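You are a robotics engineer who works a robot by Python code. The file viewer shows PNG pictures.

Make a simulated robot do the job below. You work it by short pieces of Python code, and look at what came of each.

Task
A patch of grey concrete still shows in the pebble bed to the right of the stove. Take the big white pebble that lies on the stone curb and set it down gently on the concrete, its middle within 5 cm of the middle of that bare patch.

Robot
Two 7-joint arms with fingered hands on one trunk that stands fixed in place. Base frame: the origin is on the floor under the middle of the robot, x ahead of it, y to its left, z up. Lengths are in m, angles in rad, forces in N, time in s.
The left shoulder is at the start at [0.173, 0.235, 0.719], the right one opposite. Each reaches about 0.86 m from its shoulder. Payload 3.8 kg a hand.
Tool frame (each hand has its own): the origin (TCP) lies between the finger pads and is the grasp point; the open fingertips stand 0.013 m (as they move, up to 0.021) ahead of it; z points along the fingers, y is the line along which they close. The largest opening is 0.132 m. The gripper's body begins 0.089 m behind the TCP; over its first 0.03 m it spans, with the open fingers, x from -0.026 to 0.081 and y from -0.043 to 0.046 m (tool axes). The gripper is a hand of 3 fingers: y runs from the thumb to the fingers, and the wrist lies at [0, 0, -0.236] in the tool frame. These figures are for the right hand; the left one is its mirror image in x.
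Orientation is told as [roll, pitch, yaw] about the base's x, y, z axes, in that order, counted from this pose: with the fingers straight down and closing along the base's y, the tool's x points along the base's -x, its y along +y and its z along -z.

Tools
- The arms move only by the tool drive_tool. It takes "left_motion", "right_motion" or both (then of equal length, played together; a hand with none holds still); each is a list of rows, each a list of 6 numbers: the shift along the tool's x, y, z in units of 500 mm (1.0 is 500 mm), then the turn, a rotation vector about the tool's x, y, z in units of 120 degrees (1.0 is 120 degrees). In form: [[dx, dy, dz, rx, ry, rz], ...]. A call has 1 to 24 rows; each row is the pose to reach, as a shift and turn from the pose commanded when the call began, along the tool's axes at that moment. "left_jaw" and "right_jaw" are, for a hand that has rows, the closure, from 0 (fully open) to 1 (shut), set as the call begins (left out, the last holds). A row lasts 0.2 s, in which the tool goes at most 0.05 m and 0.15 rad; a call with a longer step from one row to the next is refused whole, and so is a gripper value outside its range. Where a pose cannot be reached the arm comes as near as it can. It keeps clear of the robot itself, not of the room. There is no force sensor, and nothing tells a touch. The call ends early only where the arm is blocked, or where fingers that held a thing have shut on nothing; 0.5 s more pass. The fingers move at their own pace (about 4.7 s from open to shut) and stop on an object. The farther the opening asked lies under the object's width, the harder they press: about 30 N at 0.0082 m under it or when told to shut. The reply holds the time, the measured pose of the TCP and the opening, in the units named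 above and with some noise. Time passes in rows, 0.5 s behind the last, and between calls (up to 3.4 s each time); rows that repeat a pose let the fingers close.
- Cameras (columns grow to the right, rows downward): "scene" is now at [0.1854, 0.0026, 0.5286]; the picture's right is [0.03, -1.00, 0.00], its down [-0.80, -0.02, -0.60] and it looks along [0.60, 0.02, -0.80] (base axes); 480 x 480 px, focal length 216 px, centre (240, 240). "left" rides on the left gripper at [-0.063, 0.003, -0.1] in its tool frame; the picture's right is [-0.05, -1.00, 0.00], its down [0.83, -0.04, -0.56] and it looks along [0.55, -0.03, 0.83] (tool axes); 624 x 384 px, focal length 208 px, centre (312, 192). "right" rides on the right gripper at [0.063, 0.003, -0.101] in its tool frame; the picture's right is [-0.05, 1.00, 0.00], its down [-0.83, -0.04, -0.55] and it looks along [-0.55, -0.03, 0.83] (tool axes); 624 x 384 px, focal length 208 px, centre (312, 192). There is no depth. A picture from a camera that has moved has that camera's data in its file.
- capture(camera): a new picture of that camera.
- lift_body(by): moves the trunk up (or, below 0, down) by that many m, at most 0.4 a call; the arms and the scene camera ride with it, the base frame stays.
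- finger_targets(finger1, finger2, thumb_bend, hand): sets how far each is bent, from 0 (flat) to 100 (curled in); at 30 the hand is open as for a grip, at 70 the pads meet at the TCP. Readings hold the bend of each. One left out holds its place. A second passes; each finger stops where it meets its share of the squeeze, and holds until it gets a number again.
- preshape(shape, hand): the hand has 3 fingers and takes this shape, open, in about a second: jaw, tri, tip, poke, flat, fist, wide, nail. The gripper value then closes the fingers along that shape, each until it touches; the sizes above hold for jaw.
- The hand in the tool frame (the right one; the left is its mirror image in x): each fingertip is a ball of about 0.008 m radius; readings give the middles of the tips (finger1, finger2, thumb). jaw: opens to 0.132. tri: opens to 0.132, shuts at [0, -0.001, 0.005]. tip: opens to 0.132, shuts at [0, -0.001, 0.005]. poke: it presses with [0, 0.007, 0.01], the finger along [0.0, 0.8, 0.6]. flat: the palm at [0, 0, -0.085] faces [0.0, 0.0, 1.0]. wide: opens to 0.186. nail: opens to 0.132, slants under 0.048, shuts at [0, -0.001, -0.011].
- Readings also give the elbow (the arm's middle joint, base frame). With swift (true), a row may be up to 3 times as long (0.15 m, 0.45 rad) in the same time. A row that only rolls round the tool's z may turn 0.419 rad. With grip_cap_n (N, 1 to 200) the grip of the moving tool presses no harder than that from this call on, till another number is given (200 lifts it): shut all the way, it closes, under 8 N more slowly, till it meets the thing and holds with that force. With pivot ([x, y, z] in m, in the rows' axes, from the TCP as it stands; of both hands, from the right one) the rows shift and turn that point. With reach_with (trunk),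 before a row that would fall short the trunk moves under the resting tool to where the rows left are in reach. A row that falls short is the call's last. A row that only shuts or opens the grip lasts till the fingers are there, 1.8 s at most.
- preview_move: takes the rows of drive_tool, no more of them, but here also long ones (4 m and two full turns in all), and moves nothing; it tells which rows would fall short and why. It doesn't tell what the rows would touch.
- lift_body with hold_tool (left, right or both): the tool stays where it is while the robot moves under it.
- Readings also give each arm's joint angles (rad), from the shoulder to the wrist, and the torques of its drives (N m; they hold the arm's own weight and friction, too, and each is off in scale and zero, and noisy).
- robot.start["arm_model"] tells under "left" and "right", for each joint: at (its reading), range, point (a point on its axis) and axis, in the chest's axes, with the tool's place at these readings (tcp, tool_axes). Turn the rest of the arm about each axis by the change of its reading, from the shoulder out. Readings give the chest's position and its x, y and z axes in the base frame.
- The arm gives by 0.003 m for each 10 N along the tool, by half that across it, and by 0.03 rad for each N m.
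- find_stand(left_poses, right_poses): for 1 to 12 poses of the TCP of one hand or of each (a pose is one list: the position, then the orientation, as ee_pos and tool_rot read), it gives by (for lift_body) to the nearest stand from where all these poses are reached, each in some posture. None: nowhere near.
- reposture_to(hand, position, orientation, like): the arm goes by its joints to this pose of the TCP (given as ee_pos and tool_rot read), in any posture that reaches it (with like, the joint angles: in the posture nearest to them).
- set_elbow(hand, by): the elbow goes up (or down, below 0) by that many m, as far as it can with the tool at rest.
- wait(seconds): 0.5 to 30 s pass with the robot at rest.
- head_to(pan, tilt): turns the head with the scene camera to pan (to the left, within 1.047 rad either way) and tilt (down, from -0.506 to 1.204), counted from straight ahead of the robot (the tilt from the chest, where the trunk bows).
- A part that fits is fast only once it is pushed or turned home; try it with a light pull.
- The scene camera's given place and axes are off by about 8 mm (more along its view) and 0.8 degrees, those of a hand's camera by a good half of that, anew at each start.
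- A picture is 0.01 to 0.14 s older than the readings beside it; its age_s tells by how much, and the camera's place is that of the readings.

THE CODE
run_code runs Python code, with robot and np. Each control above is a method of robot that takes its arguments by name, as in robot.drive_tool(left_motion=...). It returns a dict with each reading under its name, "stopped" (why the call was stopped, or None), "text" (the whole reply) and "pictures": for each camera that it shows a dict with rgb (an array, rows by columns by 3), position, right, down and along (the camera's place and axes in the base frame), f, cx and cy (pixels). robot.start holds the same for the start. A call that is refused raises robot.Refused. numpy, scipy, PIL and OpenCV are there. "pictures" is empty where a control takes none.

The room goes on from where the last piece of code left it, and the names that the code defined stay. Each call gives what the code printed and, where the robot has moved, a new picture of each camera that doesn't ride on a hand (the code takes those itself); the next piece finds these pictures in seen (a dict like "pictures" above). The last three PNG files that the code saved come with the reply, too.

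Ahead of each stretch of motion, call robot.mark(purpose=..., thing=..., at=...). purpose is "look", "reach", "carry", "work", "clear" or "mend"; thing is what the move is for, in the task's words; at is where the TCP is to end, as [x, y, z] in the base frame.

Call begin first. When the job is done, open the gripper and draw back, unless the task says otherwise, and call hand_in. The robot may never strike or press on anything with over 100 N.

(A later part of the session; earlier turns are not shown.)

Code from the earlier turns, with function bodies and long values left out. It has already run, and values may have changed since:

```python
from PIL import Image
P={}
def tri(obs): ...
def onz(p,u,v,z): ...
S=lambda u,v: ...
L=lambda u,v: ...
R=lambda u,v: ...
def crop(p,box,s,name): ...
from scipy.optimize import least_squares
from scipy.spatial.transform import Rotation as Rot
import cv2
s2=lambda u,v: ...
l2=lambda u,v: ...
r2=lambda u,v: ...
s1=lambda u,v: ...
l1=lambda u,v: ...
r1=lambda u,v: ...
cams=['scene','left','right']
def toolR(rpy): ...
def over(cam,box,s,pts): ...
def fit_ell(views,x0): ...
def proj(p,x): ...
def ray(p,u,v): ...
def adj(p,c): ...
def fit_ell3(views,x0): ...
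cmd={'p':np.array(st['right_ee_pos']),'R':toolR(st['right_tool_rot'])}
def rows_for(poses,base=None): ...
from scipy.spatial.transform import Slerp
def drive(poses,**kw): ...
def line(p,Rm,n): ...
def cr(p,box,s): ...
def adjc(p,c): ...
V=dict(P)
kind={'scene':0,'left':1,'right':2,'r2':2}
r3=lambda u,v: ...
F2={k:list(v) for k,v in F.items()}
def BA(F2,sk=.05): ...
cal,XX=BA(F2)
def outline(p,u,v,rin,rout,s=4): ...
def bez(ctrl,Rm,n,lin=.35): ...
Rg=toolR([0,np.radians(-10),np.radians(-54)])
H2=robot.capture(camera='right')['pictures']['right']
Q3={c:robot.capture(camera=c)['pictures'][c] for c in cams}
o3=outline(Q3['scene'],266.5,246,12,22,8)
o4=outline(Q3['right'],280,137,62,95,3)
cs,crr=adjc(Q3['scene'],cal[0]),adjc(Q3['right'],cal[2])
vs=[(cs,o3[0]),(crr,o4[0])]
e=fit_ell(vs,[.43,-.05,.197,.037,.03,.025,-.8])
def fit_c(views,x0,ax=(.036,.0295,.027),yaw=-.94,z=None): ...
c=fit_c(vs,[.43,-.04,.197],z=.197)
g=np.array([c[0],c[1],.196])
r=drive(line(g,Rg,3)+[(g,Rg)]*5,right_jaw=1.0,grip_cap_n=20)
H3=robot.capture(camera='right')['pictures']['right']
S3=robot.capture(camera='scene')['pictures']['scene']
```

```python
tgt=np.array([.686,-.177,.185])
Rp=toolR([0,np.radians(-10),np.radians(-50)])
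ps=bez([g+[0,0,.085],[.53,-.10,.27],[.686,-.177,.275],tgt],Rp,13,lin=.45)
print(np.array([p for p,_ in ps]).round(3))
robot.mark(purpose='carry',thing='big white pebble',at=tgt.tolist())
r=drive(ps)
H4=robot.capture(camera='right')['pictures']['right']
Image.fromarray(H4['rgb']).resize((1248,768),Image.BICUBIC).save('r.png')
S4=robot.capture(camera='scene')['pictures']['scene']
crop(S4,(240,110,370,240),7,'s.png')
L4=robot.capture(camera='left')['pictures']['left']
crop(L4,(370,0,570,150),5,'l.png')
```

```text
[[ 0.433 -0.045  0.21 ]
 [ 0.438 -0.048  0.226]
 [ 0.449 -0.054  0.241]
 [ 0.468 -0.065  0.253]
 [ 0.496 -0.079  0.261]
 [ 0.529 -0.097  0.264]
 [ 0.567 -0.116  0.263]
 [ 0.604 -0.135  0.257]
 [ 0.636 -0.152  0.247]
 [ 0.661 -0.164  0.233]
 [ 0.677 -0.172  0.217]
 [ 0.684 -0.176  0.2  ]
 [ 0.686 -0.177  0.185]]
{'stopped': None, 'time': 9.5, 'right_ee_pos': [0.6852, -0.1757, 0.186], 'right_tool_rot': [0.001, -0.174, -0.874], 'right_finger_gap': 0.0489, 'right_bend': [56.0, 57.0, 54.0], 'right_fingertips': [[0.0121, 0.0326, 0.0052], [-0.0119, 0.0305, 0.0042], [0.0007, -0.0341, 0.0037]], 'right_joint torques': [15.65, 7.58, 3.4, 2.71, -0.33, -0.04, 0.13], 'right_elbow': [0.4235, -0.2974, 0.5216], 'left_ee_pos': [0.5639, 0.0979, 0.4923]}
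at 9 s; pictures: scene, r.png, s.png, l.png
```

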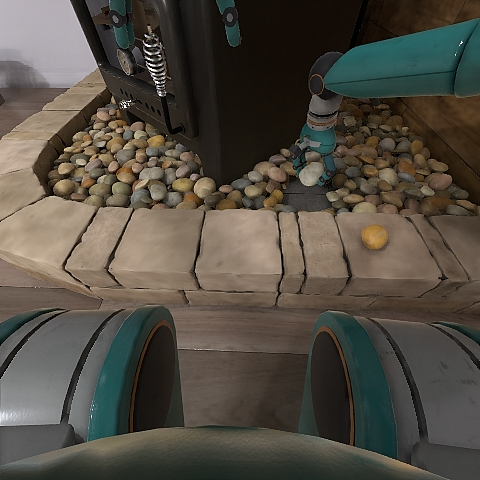

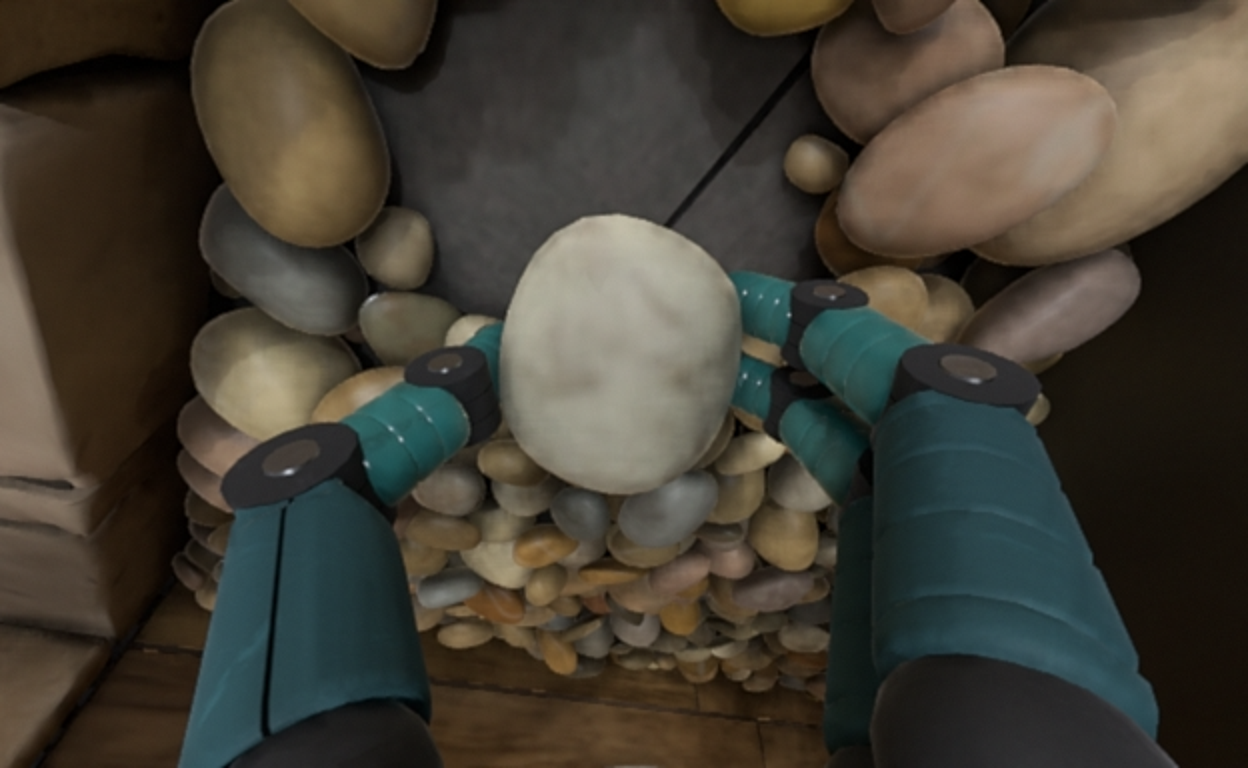

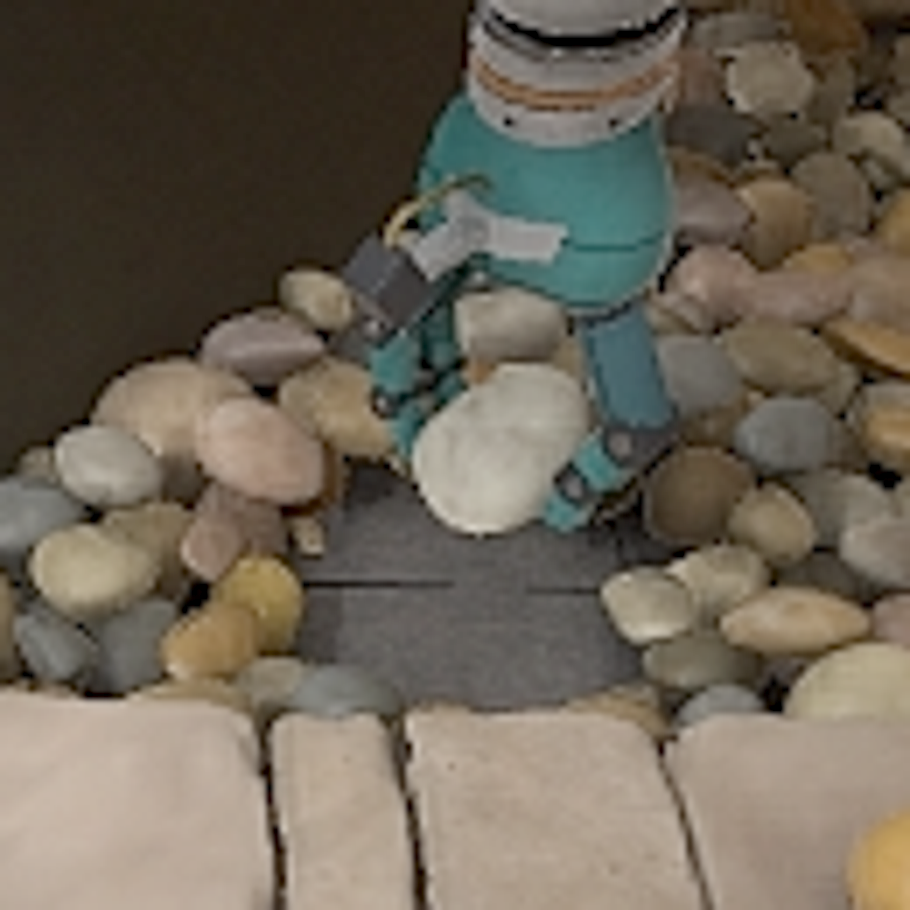

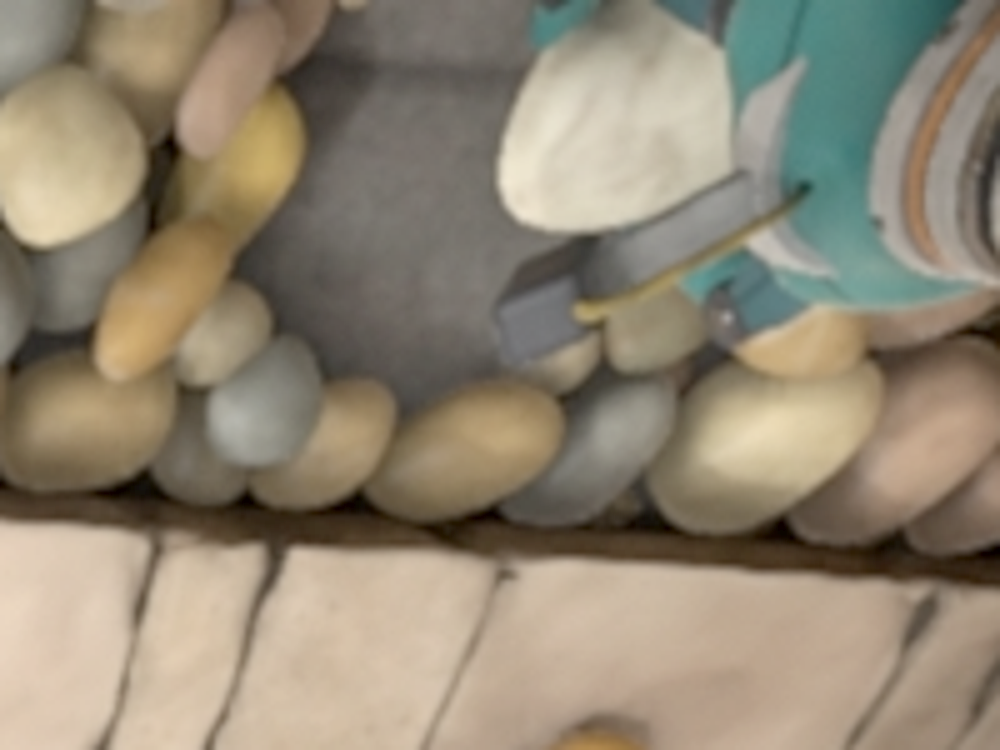

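```python
V['r4']=H4;kind['r4']=2;V['r3']=H3;kind['r3']=2;V['rq']=Q3['right'];kind['rq']=2
r4=lambda u,v:('r4',u/2,v/2)
F2['tiny'].append(r4(816,164));F2['pinkb'].append(r4(972,162));F2['blue'].append(r4(668,508));F2['bigpale'].append(r4(275,373))
F2['purple']=[r4(1050,310),r2(490,917),s1(387,247)]
F2['small']=[r4(395,247),l2(660,428)]
F2['dark']+=[('r3',801/2,579/2),('rq',794/2,570/2)];F2['brown']+=[('r3',747/2,588/2),('rq',738/2,580/2)];F2['blue']+=[('r3',795/2,620/2),('rq',789/2,613/2)]
F2['orange']+=[('r3',468/2,613/2),('rq',438/2,600/2)]
F2['speck']=[('r2',377/2,239/2),s2(495,594)][:1]
F2.pop('speck')
cal,XX=BA(F2);print({k:XX[k] for k in['tiny','small','dark','orange','crackfar','cracknear','cracknear2']})
C={c:adjc(V[c],cal[kind[c]]) for c in V}
for z in[.095,.1,.105,.11]:
    print(z,[onz(C[c],u,v,z)[:2].tolist() for c,u,v in[s2(400,333),s2(670,346),r2(400,662),r2(230,668),r3(760,697),r3(520,875),r4(670,222),r4(800,67)]])
o,d=ray(C['r4'],408,82);dist=np.linalg.norm(XX['tiny']-o);print('tiny r',[dist*np.linalg.norm(ray(C['r4'],u/2,v/2)[1]-d) for u,v in[(783,164),(849,164),(816,134),(816,194)]])
def ortho(cam,z,xr,yr,res=.0005):
    xs=np.arange(xr[1],xr[0],-res);ys=np.arange(yr[1],yr[0],-res);Y,X=np.meshgrid(ys,xs)
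    D=np.stack([X,Y,np.full_like(X,z)],-1)-cam['position'];zz=D@cam['along'];a=D@cam['right']/zz;b_=D@cam['down']/zz
    k=1/(1+cam.get('k',0)*(a*a+b_*b_))
    return cv2.remap(cam['rgb'],(cam['cx']+cam['f']*a*k-.5).astype(np.float32),(cam['cy']+cam['f']*b_*k-.5).astype(np.float32),cv2.INTER_CUBIC)
def hp(im):
    gq=im.astype(np.float32).mean(2);return cv2.GaussianBlur(gq,(0,0),2)-cv2.GaussianBlur(gq,(0,0),10)
for pair,xr,yr in[(('right','r2'),(.39,.53),(-.2,-.11)),(('right','r3'),(.39,.53),(-.2,-.125)),(('right','r2'),(.385,.415),(-.11,-.06)),(('right','r2'),(.39,.53),(-.01,.03)),(('right','r4'),(.68,.715),(-.16,-.125))]:
    zs=np.arange(.16,.185,.001) if xr[0]<.6 else np.arange(.09,.12,.001)
    sc=[np.corrcoef(hp(ortho(C[pair[0]],z,xr,yr)).ravel(),hp(ortho(C[pair[1]],z,xr,yr)).ravel())[0,1] for z in zs]
    print(pair,xr,yr,zs[np.argmax(sc)].round(4),max(sc))
ims=[]
for c in['right','r4']:
    im=ortho(C[c],.108,(.55,.83),(-.32,-.04));cv2.drawMarker(im,(int((-.04+.177)/.0005),int((.83-.686)/.0005)),(255,0,0));ims.append(im)
Image.fromarray(np.hstack(ims)).save('s.png')
```

```text
37.223903156605026
[[ 0.0043 -0.0043 -0.0308  0.0037 -0.0137 -0.0055  0.0074  0.002 ]
 [-0.0002 -0.      0.0023 -0.0014  0.002  -0.0051  0.0081  0.0001]
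 [-0.0023  0.0066  0.007  -0.0056  0.0073  0.0028 -0.0109 -0.0049]]
{'tiny': array([ 0.7261, -0.1161,  0.1123]), 'small': array([ 0.6169, -0.2331,  0.1182]), 'dark': array([ 0.7696, -0.2413,  0.1264]), 'orange': array([ 0.465 , -0.2709,  0.1954]), 'crackfar': array([ 0.5459, -0.2126,  0.172 ]), 'cracknear': array([ 0.3801, -0.0784,  0.1712]), 'cracknear2': array([ 0.3798, -0.1204,  0.1709])}
0.095 [[0.7152, -0.1525], [0.7118, -0.2372], [0.7088, -0.1379], [0.7078, -0.2143], [0.7126, -0.1247], [0.7156, -0.2521], [0.7042, -0.1674], [0.7044, -0.1006]]
0.1 [[0.7093, -0.1508], [0.7059, -0.2347], [0.7055, -0.1393], [0.7045, -0.2149], [0.7074, -0.1225], [0.7105, -0.2475], [0.7025, -0.1661], [0.7026, -0.1012]]
0.105 [[0.7034, -0.1492], [0.7, -0.2321], [0.7023, -0.1407], [0.7013, -0.2155], [0.7023, -0.1204], [0.7053, -0.243], [0.7007, -0.1648], [0.7009, -0.1018]]
0.11 [[0.6975, -0.1476], [0.6942, -0.2296], [0.6991, -0.1422], [0.6981, -0.2161], [0.6972, -0.1183], [0.7001, -0.2385], [0.6989, -0.1636], [0.6991, -0.1024]]
tiny r [np.float64(0.011156548288317683), np.float64(0.010604727493587061), np.float64(0.009365215963779632), np.float64(0.009873978595607128)]
('right', 'r2') (0.39, 0.53) (-0.2, -0.11) 0.177 0.6425049253067879
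('right', 'r3') (0.39, 0.53) (-0.2, -0.125) 0.177 0.12427834429349804
('right', 'r2') (0.385, 0.415) (-0.11, -0.06) 0.176 0.9085152735086323
('right', 'r2') (0.39, 0.53) (-0.01, 0.03) 0.173 0.09039944584470115
('right', 'r4') (0.68, 0.715) (-0.16, -0.125) 0.109 0.8290236434715077
at 9 s; pictures: s.png
```

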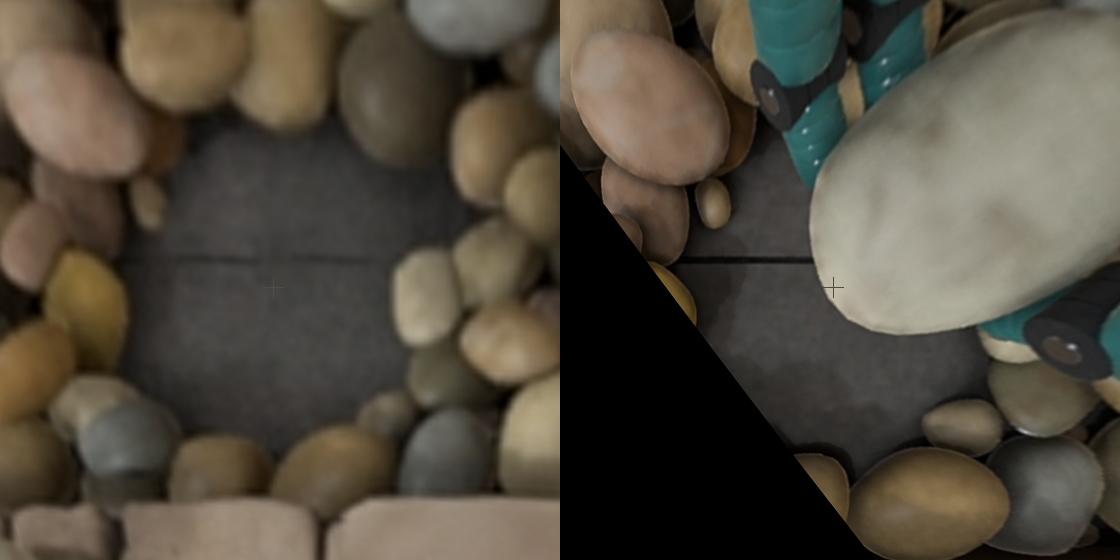

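```python
put=np.array([.686,-.177,.126])
robot.mark(purpose='carry',thing='big white pebble',at=put.tolist())
r=drive([(np.array([.686,-.177,z]),Rp) for z in[.173,.158,.145,.137,.1325,.1295,.1275,.126]])
H5=robot.capture(camera='right')['pictures']['right']
Image.fromarray(H5['rgb']).resize((1248,768),Image.BICUBIC).save('r.png')
S5=robot.capture(camera='scene')['pictures']['scene']
crop(S5,(255,150,355,230),10,'s.png')
print(r['right_joint angles'],r['chest position'])
```

```text
{'stopped': None, 'time': 11.6, 'right_ee_pos': [0.6854, -0.1777, 0.1267], 'right_tool_rot': [-0.001, -0.174, -0.873], 'right_finger_gap': 0.0489, 'right_bend': [56.0, 57.0, 54.0], 'right_fingertips': [[0.0121, 0.0326, 0.0052], [-0.0119, 0.0305, 0.0042], [0.0007, -0.0341, 0.0037]], 'right_joint torques': [16.58, 5.58, 2.04, 2.33, -0.24, -0.01, 0.12], 'right_elbow': [0.4198, -0.2428, 0.5117], 'left_ee_pos': [0.5639, 0.0979, 0.4922]}
[1.656, 0.436, -0.972, 0.552, 0.812, -1.056, -0.124] [0.1268, 0.0006, 0.7301]
at 12 s; pictures: scene, r.png, s.png
```

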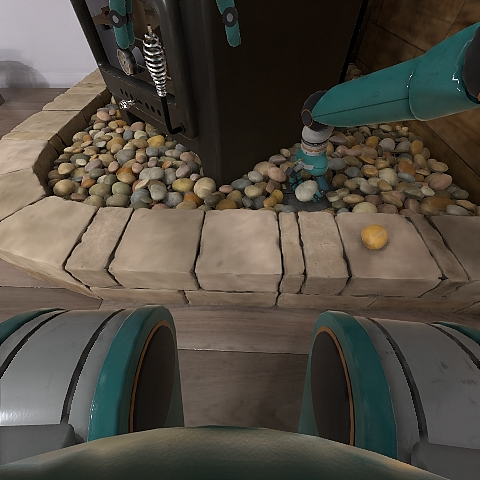

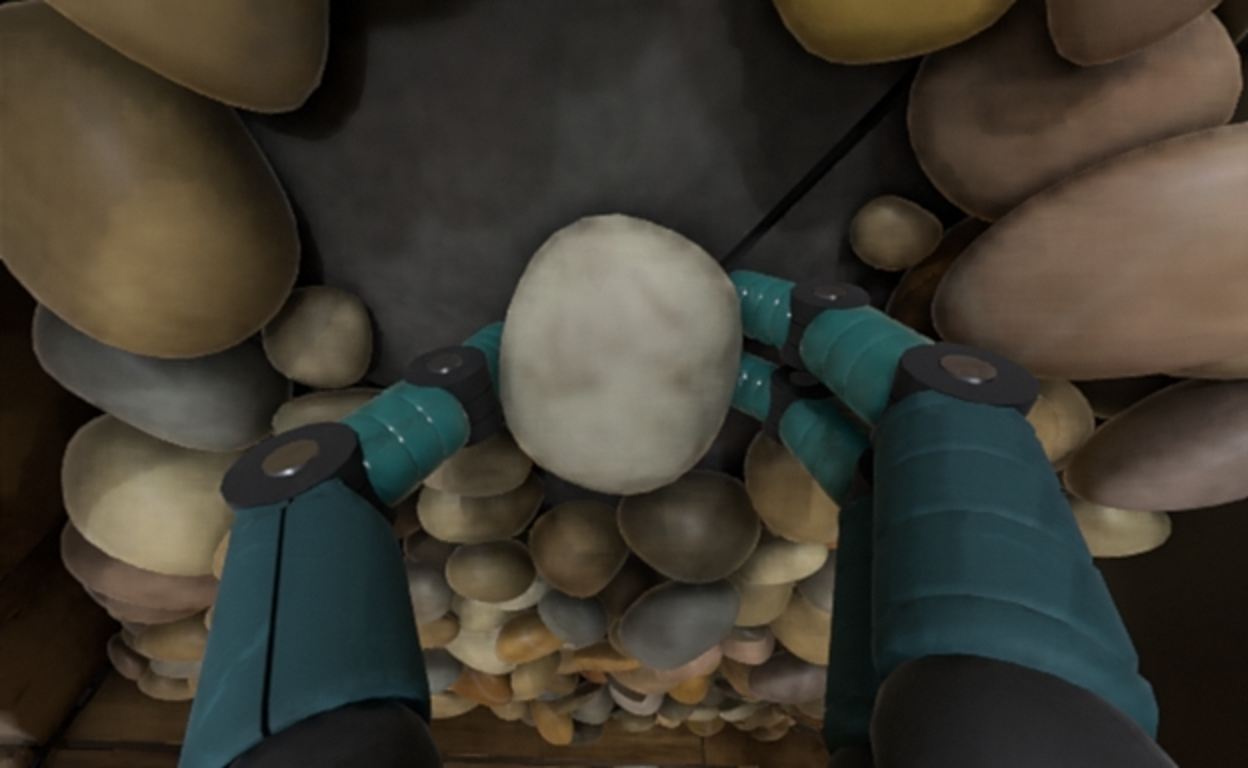

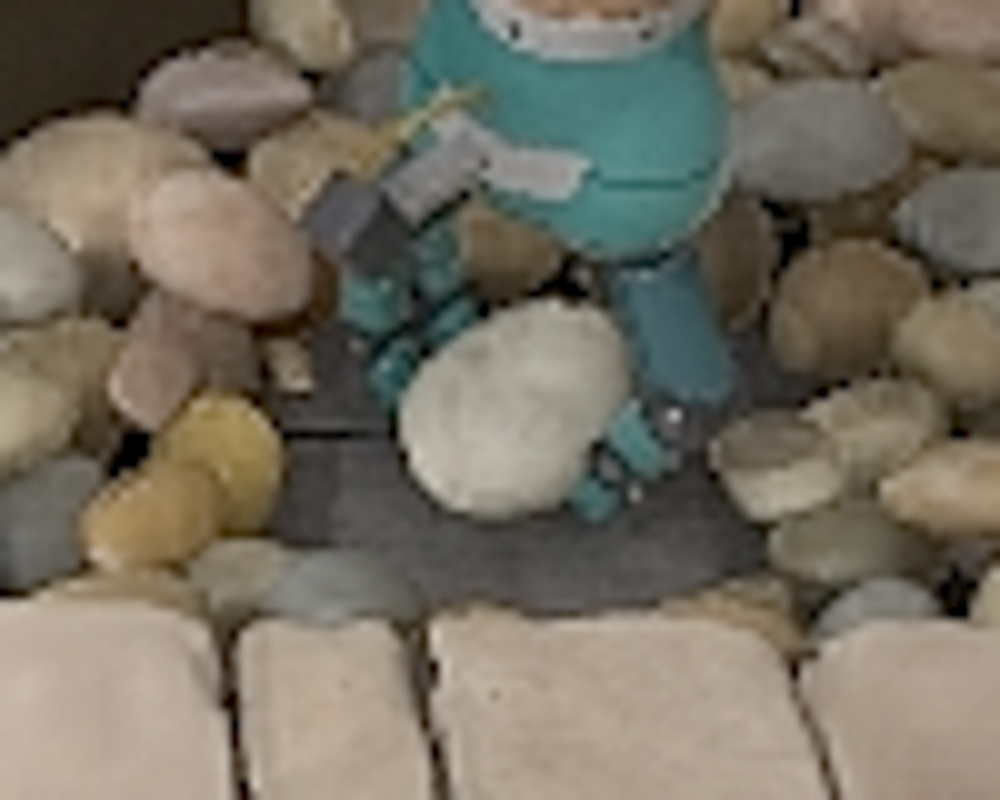

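```python
V['r5']=robot.capture(camera='right')['pictures']['right'];kind['r5']=2
r5=lambda u,v:('r5',u/2,v/2)
F2['tiny'].append(r5(896,233));F2['small'].append(r5(318,336));F2['dark'].append(r5(689,526));F2['brown'].append(r5(579,549));F2['blue'].append(r5(679,625))
cal,XX=BA(F2);print({k:XX[k] for k in['tiny','small','dark','orange']})
for nm,C in[('cal',{c:adjc(V[c],cal[kind[c]]) for c in V}),('raw',V)]:
  print(nm)
  for pair,xr,yr in[(('r2','rq'),(.39,.53),(-.125,-.105)),(('r2','r3'),(.39,.53),(-.16,-.105)),(('r2','r3'),(.38,.405),(-.09,-.065)),(('r2','rq'),(.38,.405),(-.09,-.065)),(('r2','r3'),(.41,.50),(0,.05)),(('r2','rq'),(.41,.50),(0,.05)),(('r3','rq'),(.41,.50),(0,.05)),(('r5','r4'),(.69,.712),(-.14,-.115)),(('r5','r4'),(.625,.665),(-.17,-.125)),(('r5','r4'),(.635,.685),(-.14,-.115)),(('r5','r2'),(.69,.712),(-.145,-.125)),(('r5','r3'),(.69,.712),(-.145,-.125))]:
    zs=np.arange(.16,.19,.0005) if xr[0]<.6 else np.arange(.09,.125,.0005)
    sc=[np.corrcoef(hp(ortho(C[pair[0]],z,xr,yr)).ravel(),hp(ortho(C[pair[1]],z,xr,yr)).ravel())[0,1] for z in zs]
    print(pair,xr,yr,zs[np.argmax(sc)].round(4),round(max(sc),2))
C={c:adjc(V[c],cal[kind[c]]) for c in V}
oa=outline(S5,306.5,190.8,8,15,8);ob=outline(H5,311,176,52,78,3)
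Image.fromarray(np.hstack([oa[1],ob[1]])).save('s.png')
print(fit_ell([(adjc(S5,cal[0]),oa[0]),(C['r5'],ob[0])],[.686,-.177,.13,.037,.028,.025,-.87]))
```

```text
40.460498650857595
[[ 0.0048 -0.0044 -0.0286  0.004  -0.0142 -0.0067  0.0141  0.0022]
 [-0.0006 -0.0002  0.0013 -0.0005  0.0018 -0.005   0.0066 -0.0001]
 [-0.0007  0.0062  0.0075 -0.0077  0.0049  0.0012 -0.0084 -0.0028]]
{'tiny': array([ 0.728 , -0.1162,  0.1099]), 'small': array([ 0.6174, -0.2365,  0.1127]), 'dark': array([ 0.7703, -0.2412,  0.1256]), 'orange': array([ 0.4661, -0.2704,  0.1955])}
cal
('r2', 'rq') (0.39, 0.53) (-0.125, -0.105) 0.1745 0.4
('r2', 'r3') (0.39, 0.53) (-0.16, -0.105) 0.179 0.26
('r2', 'r3') (0.38, 0.405) (-0.09, -0.065) 0.1775 0.39
('r2', 'rq') (0.38, 0.405) (-0.09, -0.065) 0.1755 0.56
('r2', 'r3') (0.41, 0.5) (0, 0.05) 0.162 0.01
('r2', 'rq') (0.41, 0.5) (0, 0.05) 0.16 0.0
('r3', 'rq') (0.41, 0.5) (0, 0.05) 0.1755 0.02
('r5', 'r4') (0.69, 0.712) (-0.14, -0.115) 0.1045 0.98
('r5', 'r4') (0.625, 0.665) (-0.17, -0.125) 0.09 0.94
('r5', 'r4') (0.635, 0.685) (-0.14, -0.115) 0.1095 0.97
('r5', 'r2') (0.69, 0.712) (-0.145, -0.125) 0.1065 0.88
('r5', 'r3') (0.69, 0.712) (-0.145, -0.125) 0.1165 0.32
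raw
('r2', 'rq') (0.39, 0.53) (-0.125, -0.105) 0.1755 0.42
('r2', 'r3') (0.39, 0.53) (-0.16, -0.105) 0.1775 0.3
('r2', 'r3') (0.38, 0.405) (-0.09, -0.065) 0.176 0.23
('r2', 'rq') (0.38, 0.405) (-0.09, -0.065) 0.1745 0.49
('r2', 'r3') (0.41, 0.5) (0, 0.05) 0.1645 0.02
('r2', 'rq') (0.41, 0.5) (0, 0.05) 0.16 0.0
('r3', 'rq') (0.41, 0.5) (0, 0.05) 0.1895 0.04
('r5', 'r4') (0.69, 0.712) (-0.14, -0.115) 0.1065 0.75
('r5', 'r4') (0.625, 0.665) (-0.17, -0.125) 0.09 0.18
('r5', 'r4') (0.635, 0.685) (-0.14, -0.115) 0.096 0.91
('r5', 'r2') (0.69, 0.712) (-0.145, -0.125) 0.0985 0.77
('r5', 'r3') (0.69, 0.712) (-0.145, -0.125) 0.1015 0.17
(array([ 0.68191763, -0.17391282,  0.13447548,  0.031896  ,  0.02731518,
        0.03410748, -1.15054213]), np.float64(1.5478943747442029))
at 12 s; pictures: s.png
```

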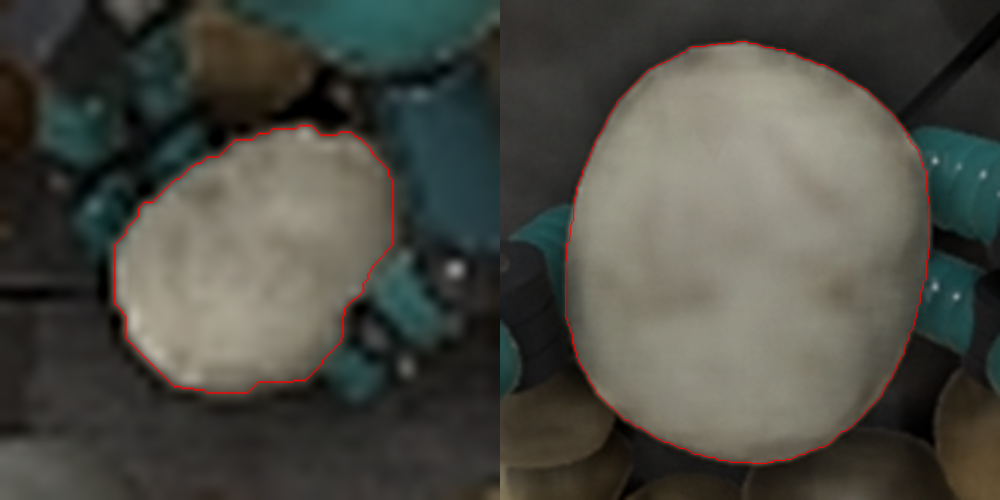

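```python
put=np.array([.686,-.177,.1225])
robot.mark(purpose='carry',thing='big white pebble',at=put.tolist())
r=drive([(np.array([.686,-.177,z]),Rp) for z in[.1247,.1235,.1225]])
H6=robot.capture(camera='right')['pictures']['right']
Image.fromarray(H6['rgb']).resize((1248,768),Image.BICUBIC).save('r.png')
def shift(a,b,box):
    f=lambda p:p['rgb'][box[1]:box[3],box[0]:box[2]].astype(np.float32).mean(2)
    return cv2.findTransformECC(f(a),f(b),np.eye(2,3,dtype=np.float32),cv2.MOTION_TRANSLATION)[1][:,2]
print('pebble',shift(V['r5'],H6,(260,100,350,150)),'tiny',shift(V['r5'],H6,(420,92,475,138)),proj(adjc(H6,cal[2]),XX['tiny'])-proj(C['r5'],XX['tiny']))
```

```text
{'stopped': None, 'time': 12.5, 'right_ee_pos': [0.6854, -0.176, 0.1222], 'right_tool_rot': [0.0, -0.174, -0.873], 'right_finger_gap': 0.0484, 'right_bend': [56.0, 57.0, 54.0], 'right_fingertips': [[0.0122, 0.0317, 0.0047], [-0.0119, 0.0305, 0.0042], [0.0007, -0.0341, 0.0037]], 'right_joint torques': [16.27, 6.39, 1.84, 2.47, -0.33, -0.01, 0.17], 'right_elbow': [0.4217, -0.236, 0.5136], 'left_ee_pos': [0.5639, 0.0979, 0.4922]}
pebble [-0.41029698  0.1229051 ] tiny [1.0330867 2.7593153] [2.54784462 3.50694539]
at 13 s; pictures: scene, r.png
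```

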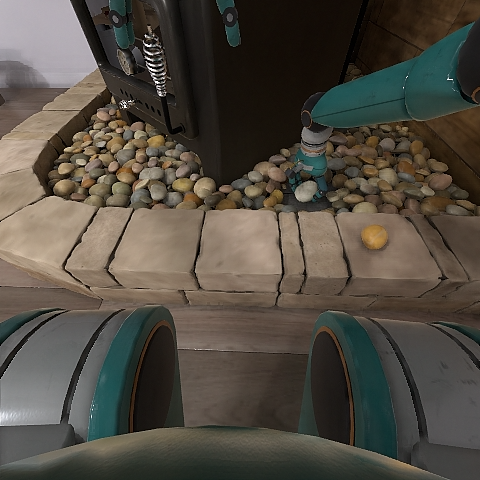

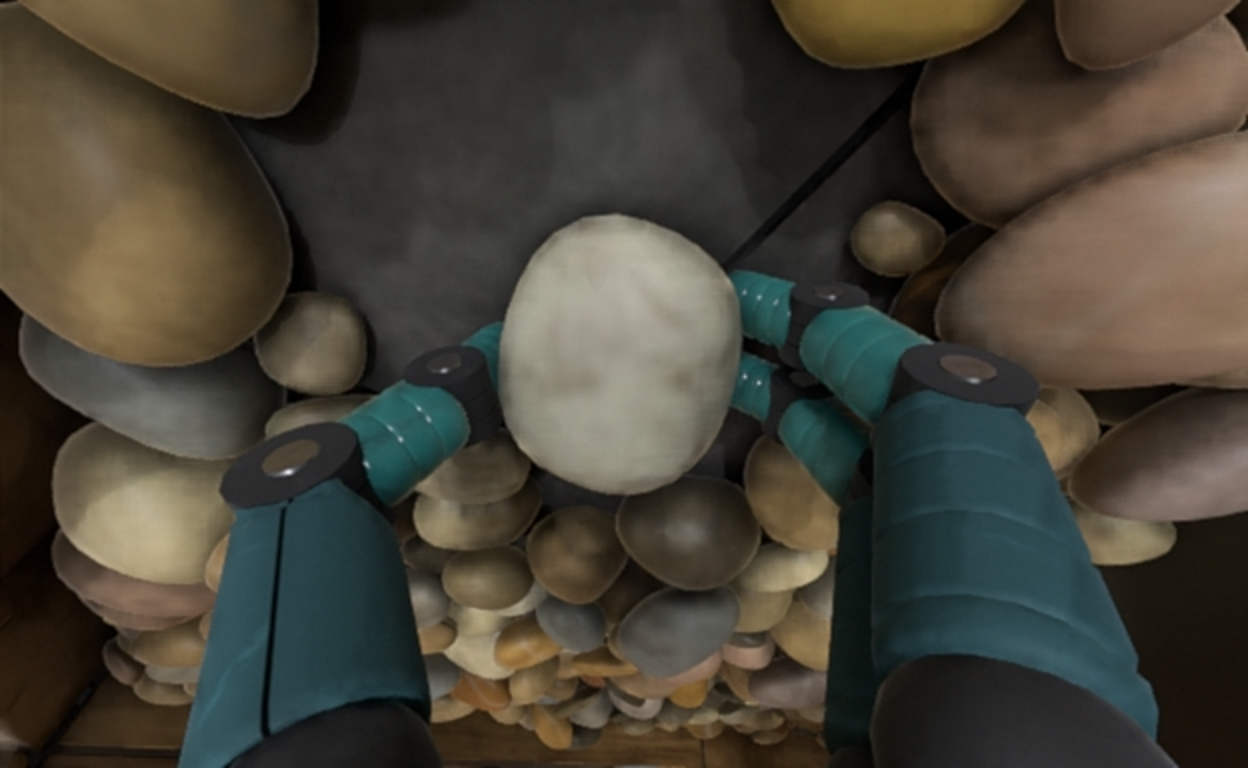

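```python
H6=robot.capture(camera='right')['pictures']['right']
put=np.array([.686,-.177,.12])
robot.mark(purpose='carry',thing='big white pebble',at=put.tolist())
r=drive([(np.array([.686,-.177,z]),Rp) for z in[.1212,.12]])
H7=robot.capture(camera='right')['pictures']['right']
Image.fromarray(H7['rgb']).resize((1248,768),Image.BICUBIC).save('r.png')
print('pebble',shift(H6,H7,(260,100,350,150)),'tiny',shift(H6,H7,(420,92,475,138)))
```

```text
{'stopped': None, 'time': 13.3, 'right_ee_pos': [0.6868, -0.1775, 0.1221], 'right_tool_rot': [0.004, -0.173, -0.874], 'right_finger_gap': 0.0486, 'right_bend': [56.0, 57.0, 54.0], 'right_fingertips': [[0.0122, 0.0317, 0.0047], [-0.0116, 0.0287, 0.0049], [-0.0001, -0.035, 0.0038]], 'right_joint torques': [14.44, 4.59, 1.27, 1.99, -0.09, -0.11, 0.08], 'right_elbow': [0.4209, -0.2314, 0.5134], 'left_ee_pos': [0.5638, 0.0979, 0.4924]}
pebble [-0.9500154  0.6997766] tiny [-0.1530008  -0.08776423]
at 13 s; pictures: scene, r.png
```

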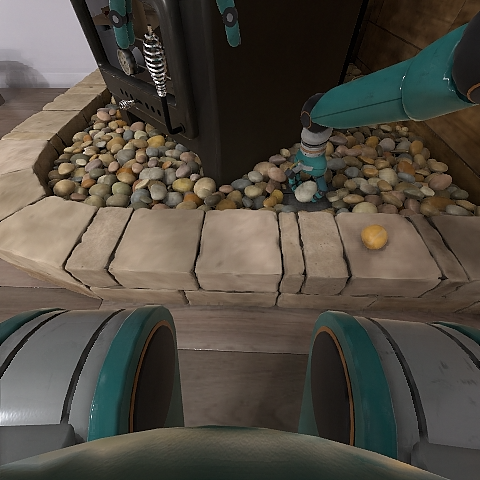

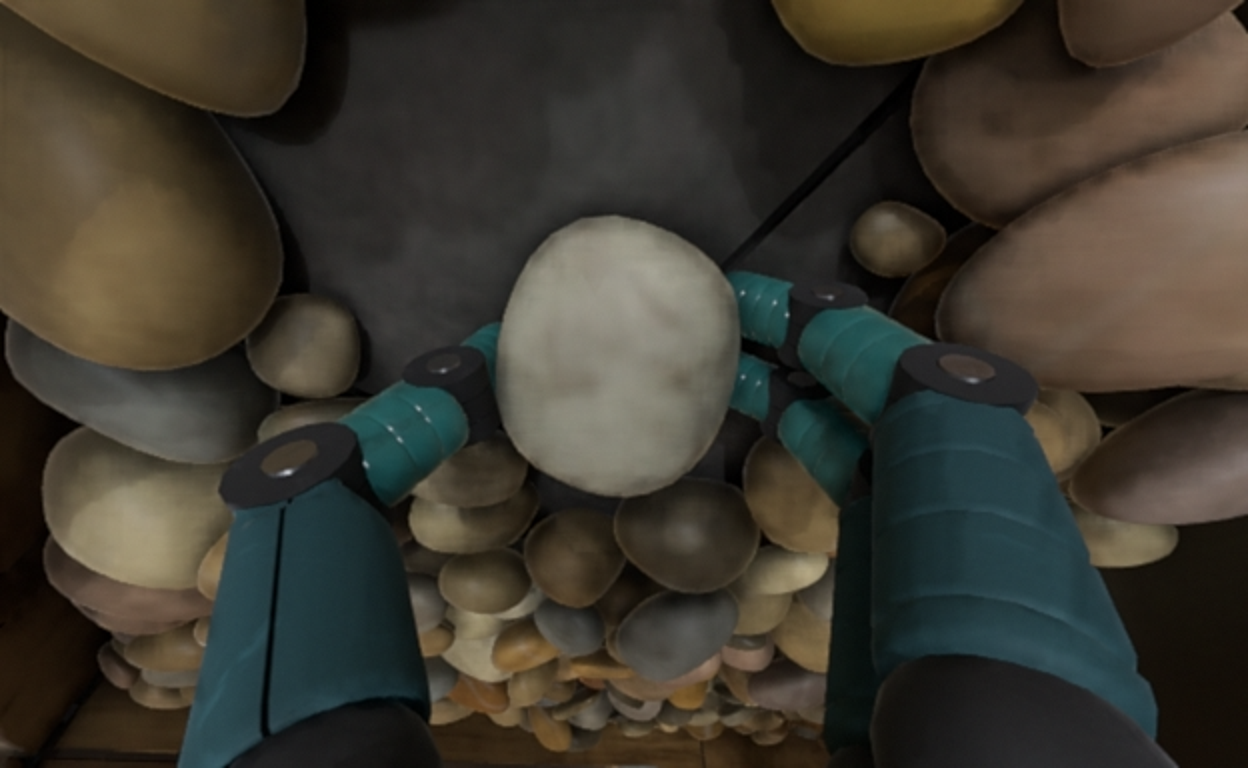

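```python
out=np.array([.60,-.22,.33])
robot.mark(purpose='clear',thing='big white pebble',at=out.tolist())
r=drive([(put,Rp)],right_jaw=0.39)
assert r['right_finger_gap']>0.07
r=drive(bez([put+[0,0,.09],put+[-.005,0,.17],out],Rp,9))
H8=robot.capture(camera='right')['pictures']['right']
Image.fromarray(H8['rgb']).resize((1248,768),Image.BICUBIC).save('r.png')
```

```text
{'stopped': None, 'time': 15.0, 'right_ee_pos': [0.6864, -0.1768, 0.1197], 'right_tool_rot': [0.006, -0.173, -0.874], 'right_finger_gap': 0.0852, 'right_bend': [41.0, 46.0, 45.0], 'right_fingertips': [[0.0122, 0.0571, 0.0041], [-0.0116, 0.0482, 0.0049], [0.0, -0.0487, 0.0041]], 'right_joint torques': [14.3, 3.7, 1.52, 1.28, -0.09, -0.02, 0.07], 'right_elbow': [0.4217, -0.2296, 0.5109], 'left_ee_pos': [0.5637, 0.0979, 0.4924]}
{'stopped': None, 'time': 17.2, 'right_ee_pos': [0.599, -0.2184, 0.3303], 'right_tool_rot': [0.004, -0.174, -0.874], 'right_finger_gap': 0.0825, 'right_bend': [46.0, 46.0, 45.0], 'right_fingertips': [[0.0117, 0.0479, 0.0059], [-0.0116, 0.0482, 0.0049], [0.0, -0.0487, 0.0041]], 'right_joint torques': [12.17, 9.81, 4.88, 1.51, -0.1, -0.16, 0.07], 'right_elbow': [0.3903, -0.4281, 0.5744], 'left_ee_pos': [0.5638, 0.098, 0.4924]}
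at 17 s; pictures: scene, r.png
```

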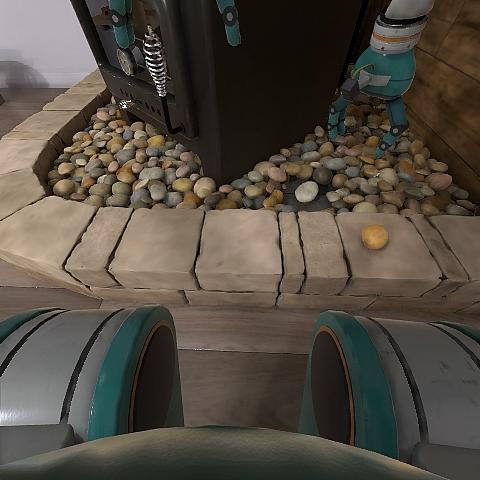

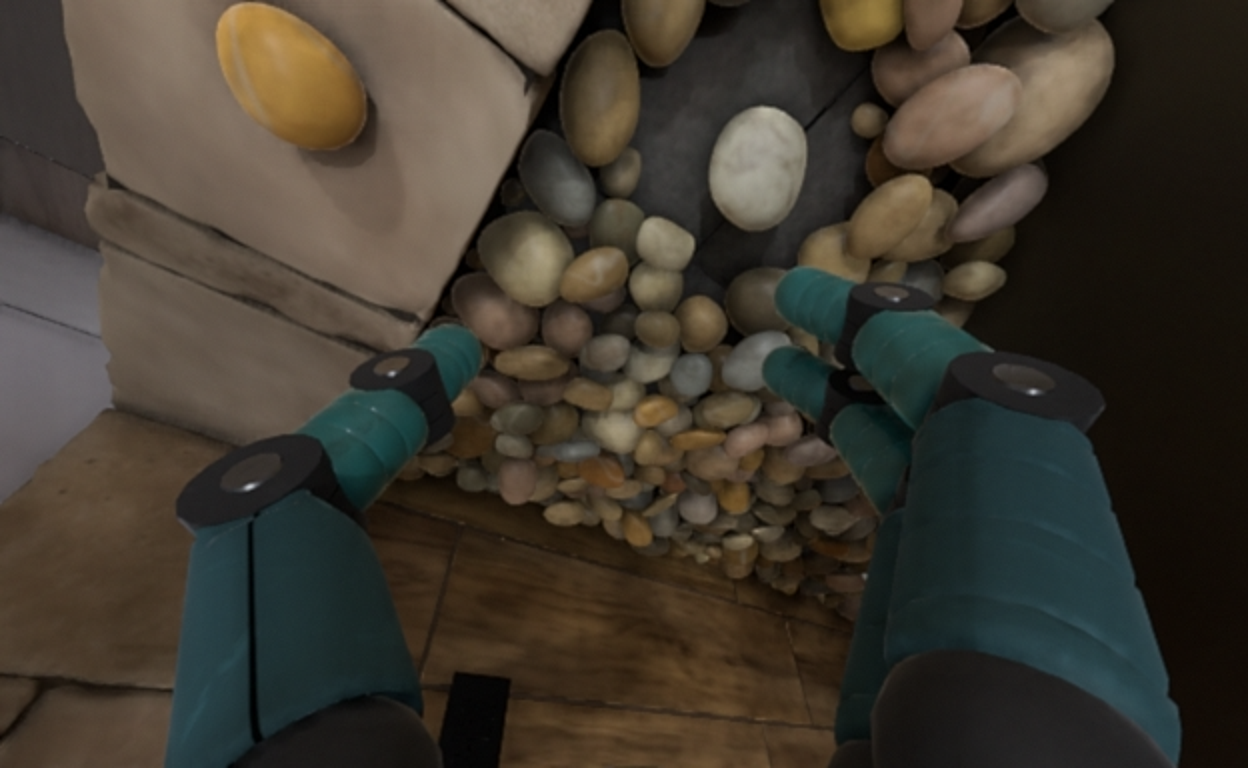

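```python
robot.wait(seconds=2)
Z={c:robot.capture(camera=c)['pictures'][c] for c in['scene','right']}
print('shift',shift(H8,Z['right'],(345,45,412,122)))
pz=tri([(adjc(Z['scene'],cal[0]),306.8,191.5),(adjc(Z['right'],cal[2]),379,84)]);print(pz,np.linalg.norm(pz[0][:2]-[.688,-.178]))
b=(240,130,410,270)
Image.fromarray(np.hstack([cr(P['scene'],b,4),cr(Z['scene'],b,4)])).save('s.png')
```

```text
shift [2.1121116 1.1425241]
(array([ 0.6803, -0.1776,  0.1313]), [0.0021, 0.0021]) 0.007710382610480422
at 19 s; pictures: scene, s.png
```

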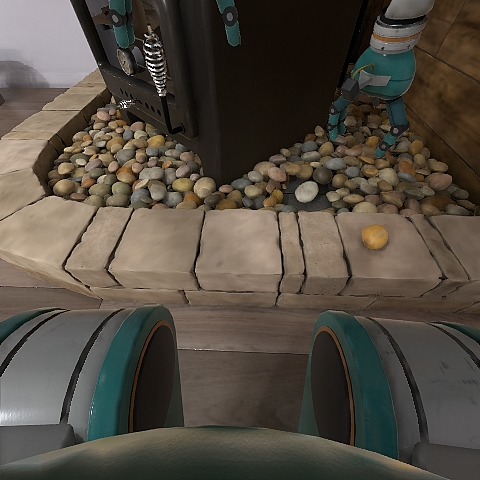

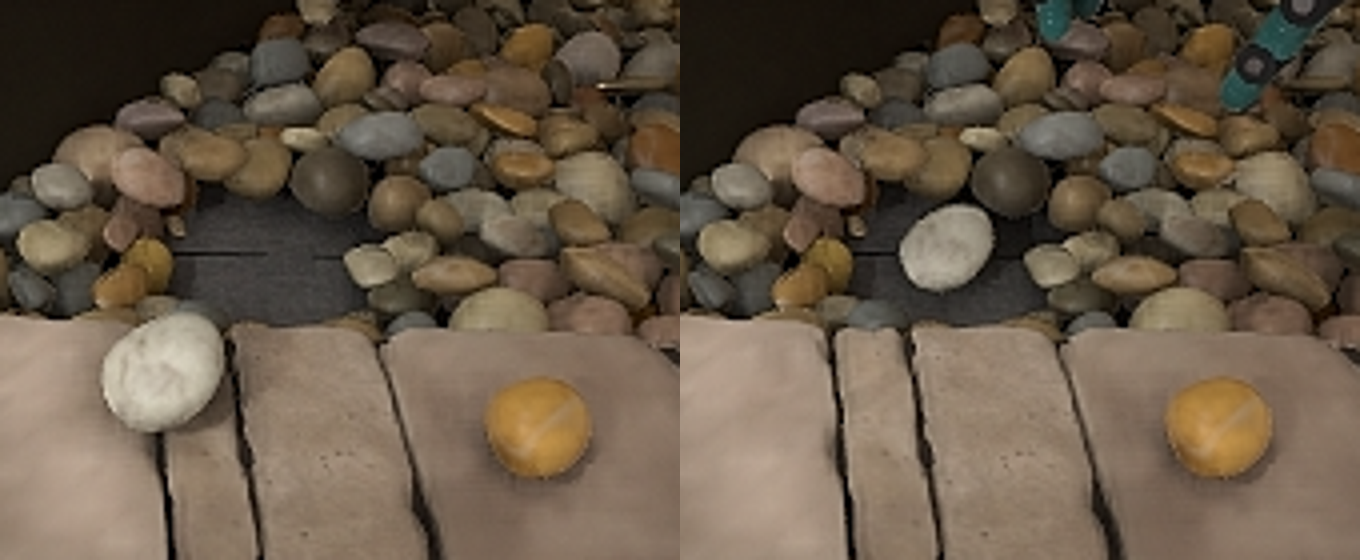

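```python
print('background',shift(H8,Z['right'],(420,30,510,110)),shift(H8,Z['right'],(270,60,350,150)))
Z2=robot.capture(camera='right')['pictures']['right']
print('pebble since',shift(Z['right'],Z2,(345,45,412,122)))
```

```text
background [2.0994544 1.0493234] [1.9687145 0.8058616]
pebble since [0.0075092  0.01406736]
at 19 s; pictures: none, as the robot has not moved
```

Request:
hand_in()

```text
Handed in.
```

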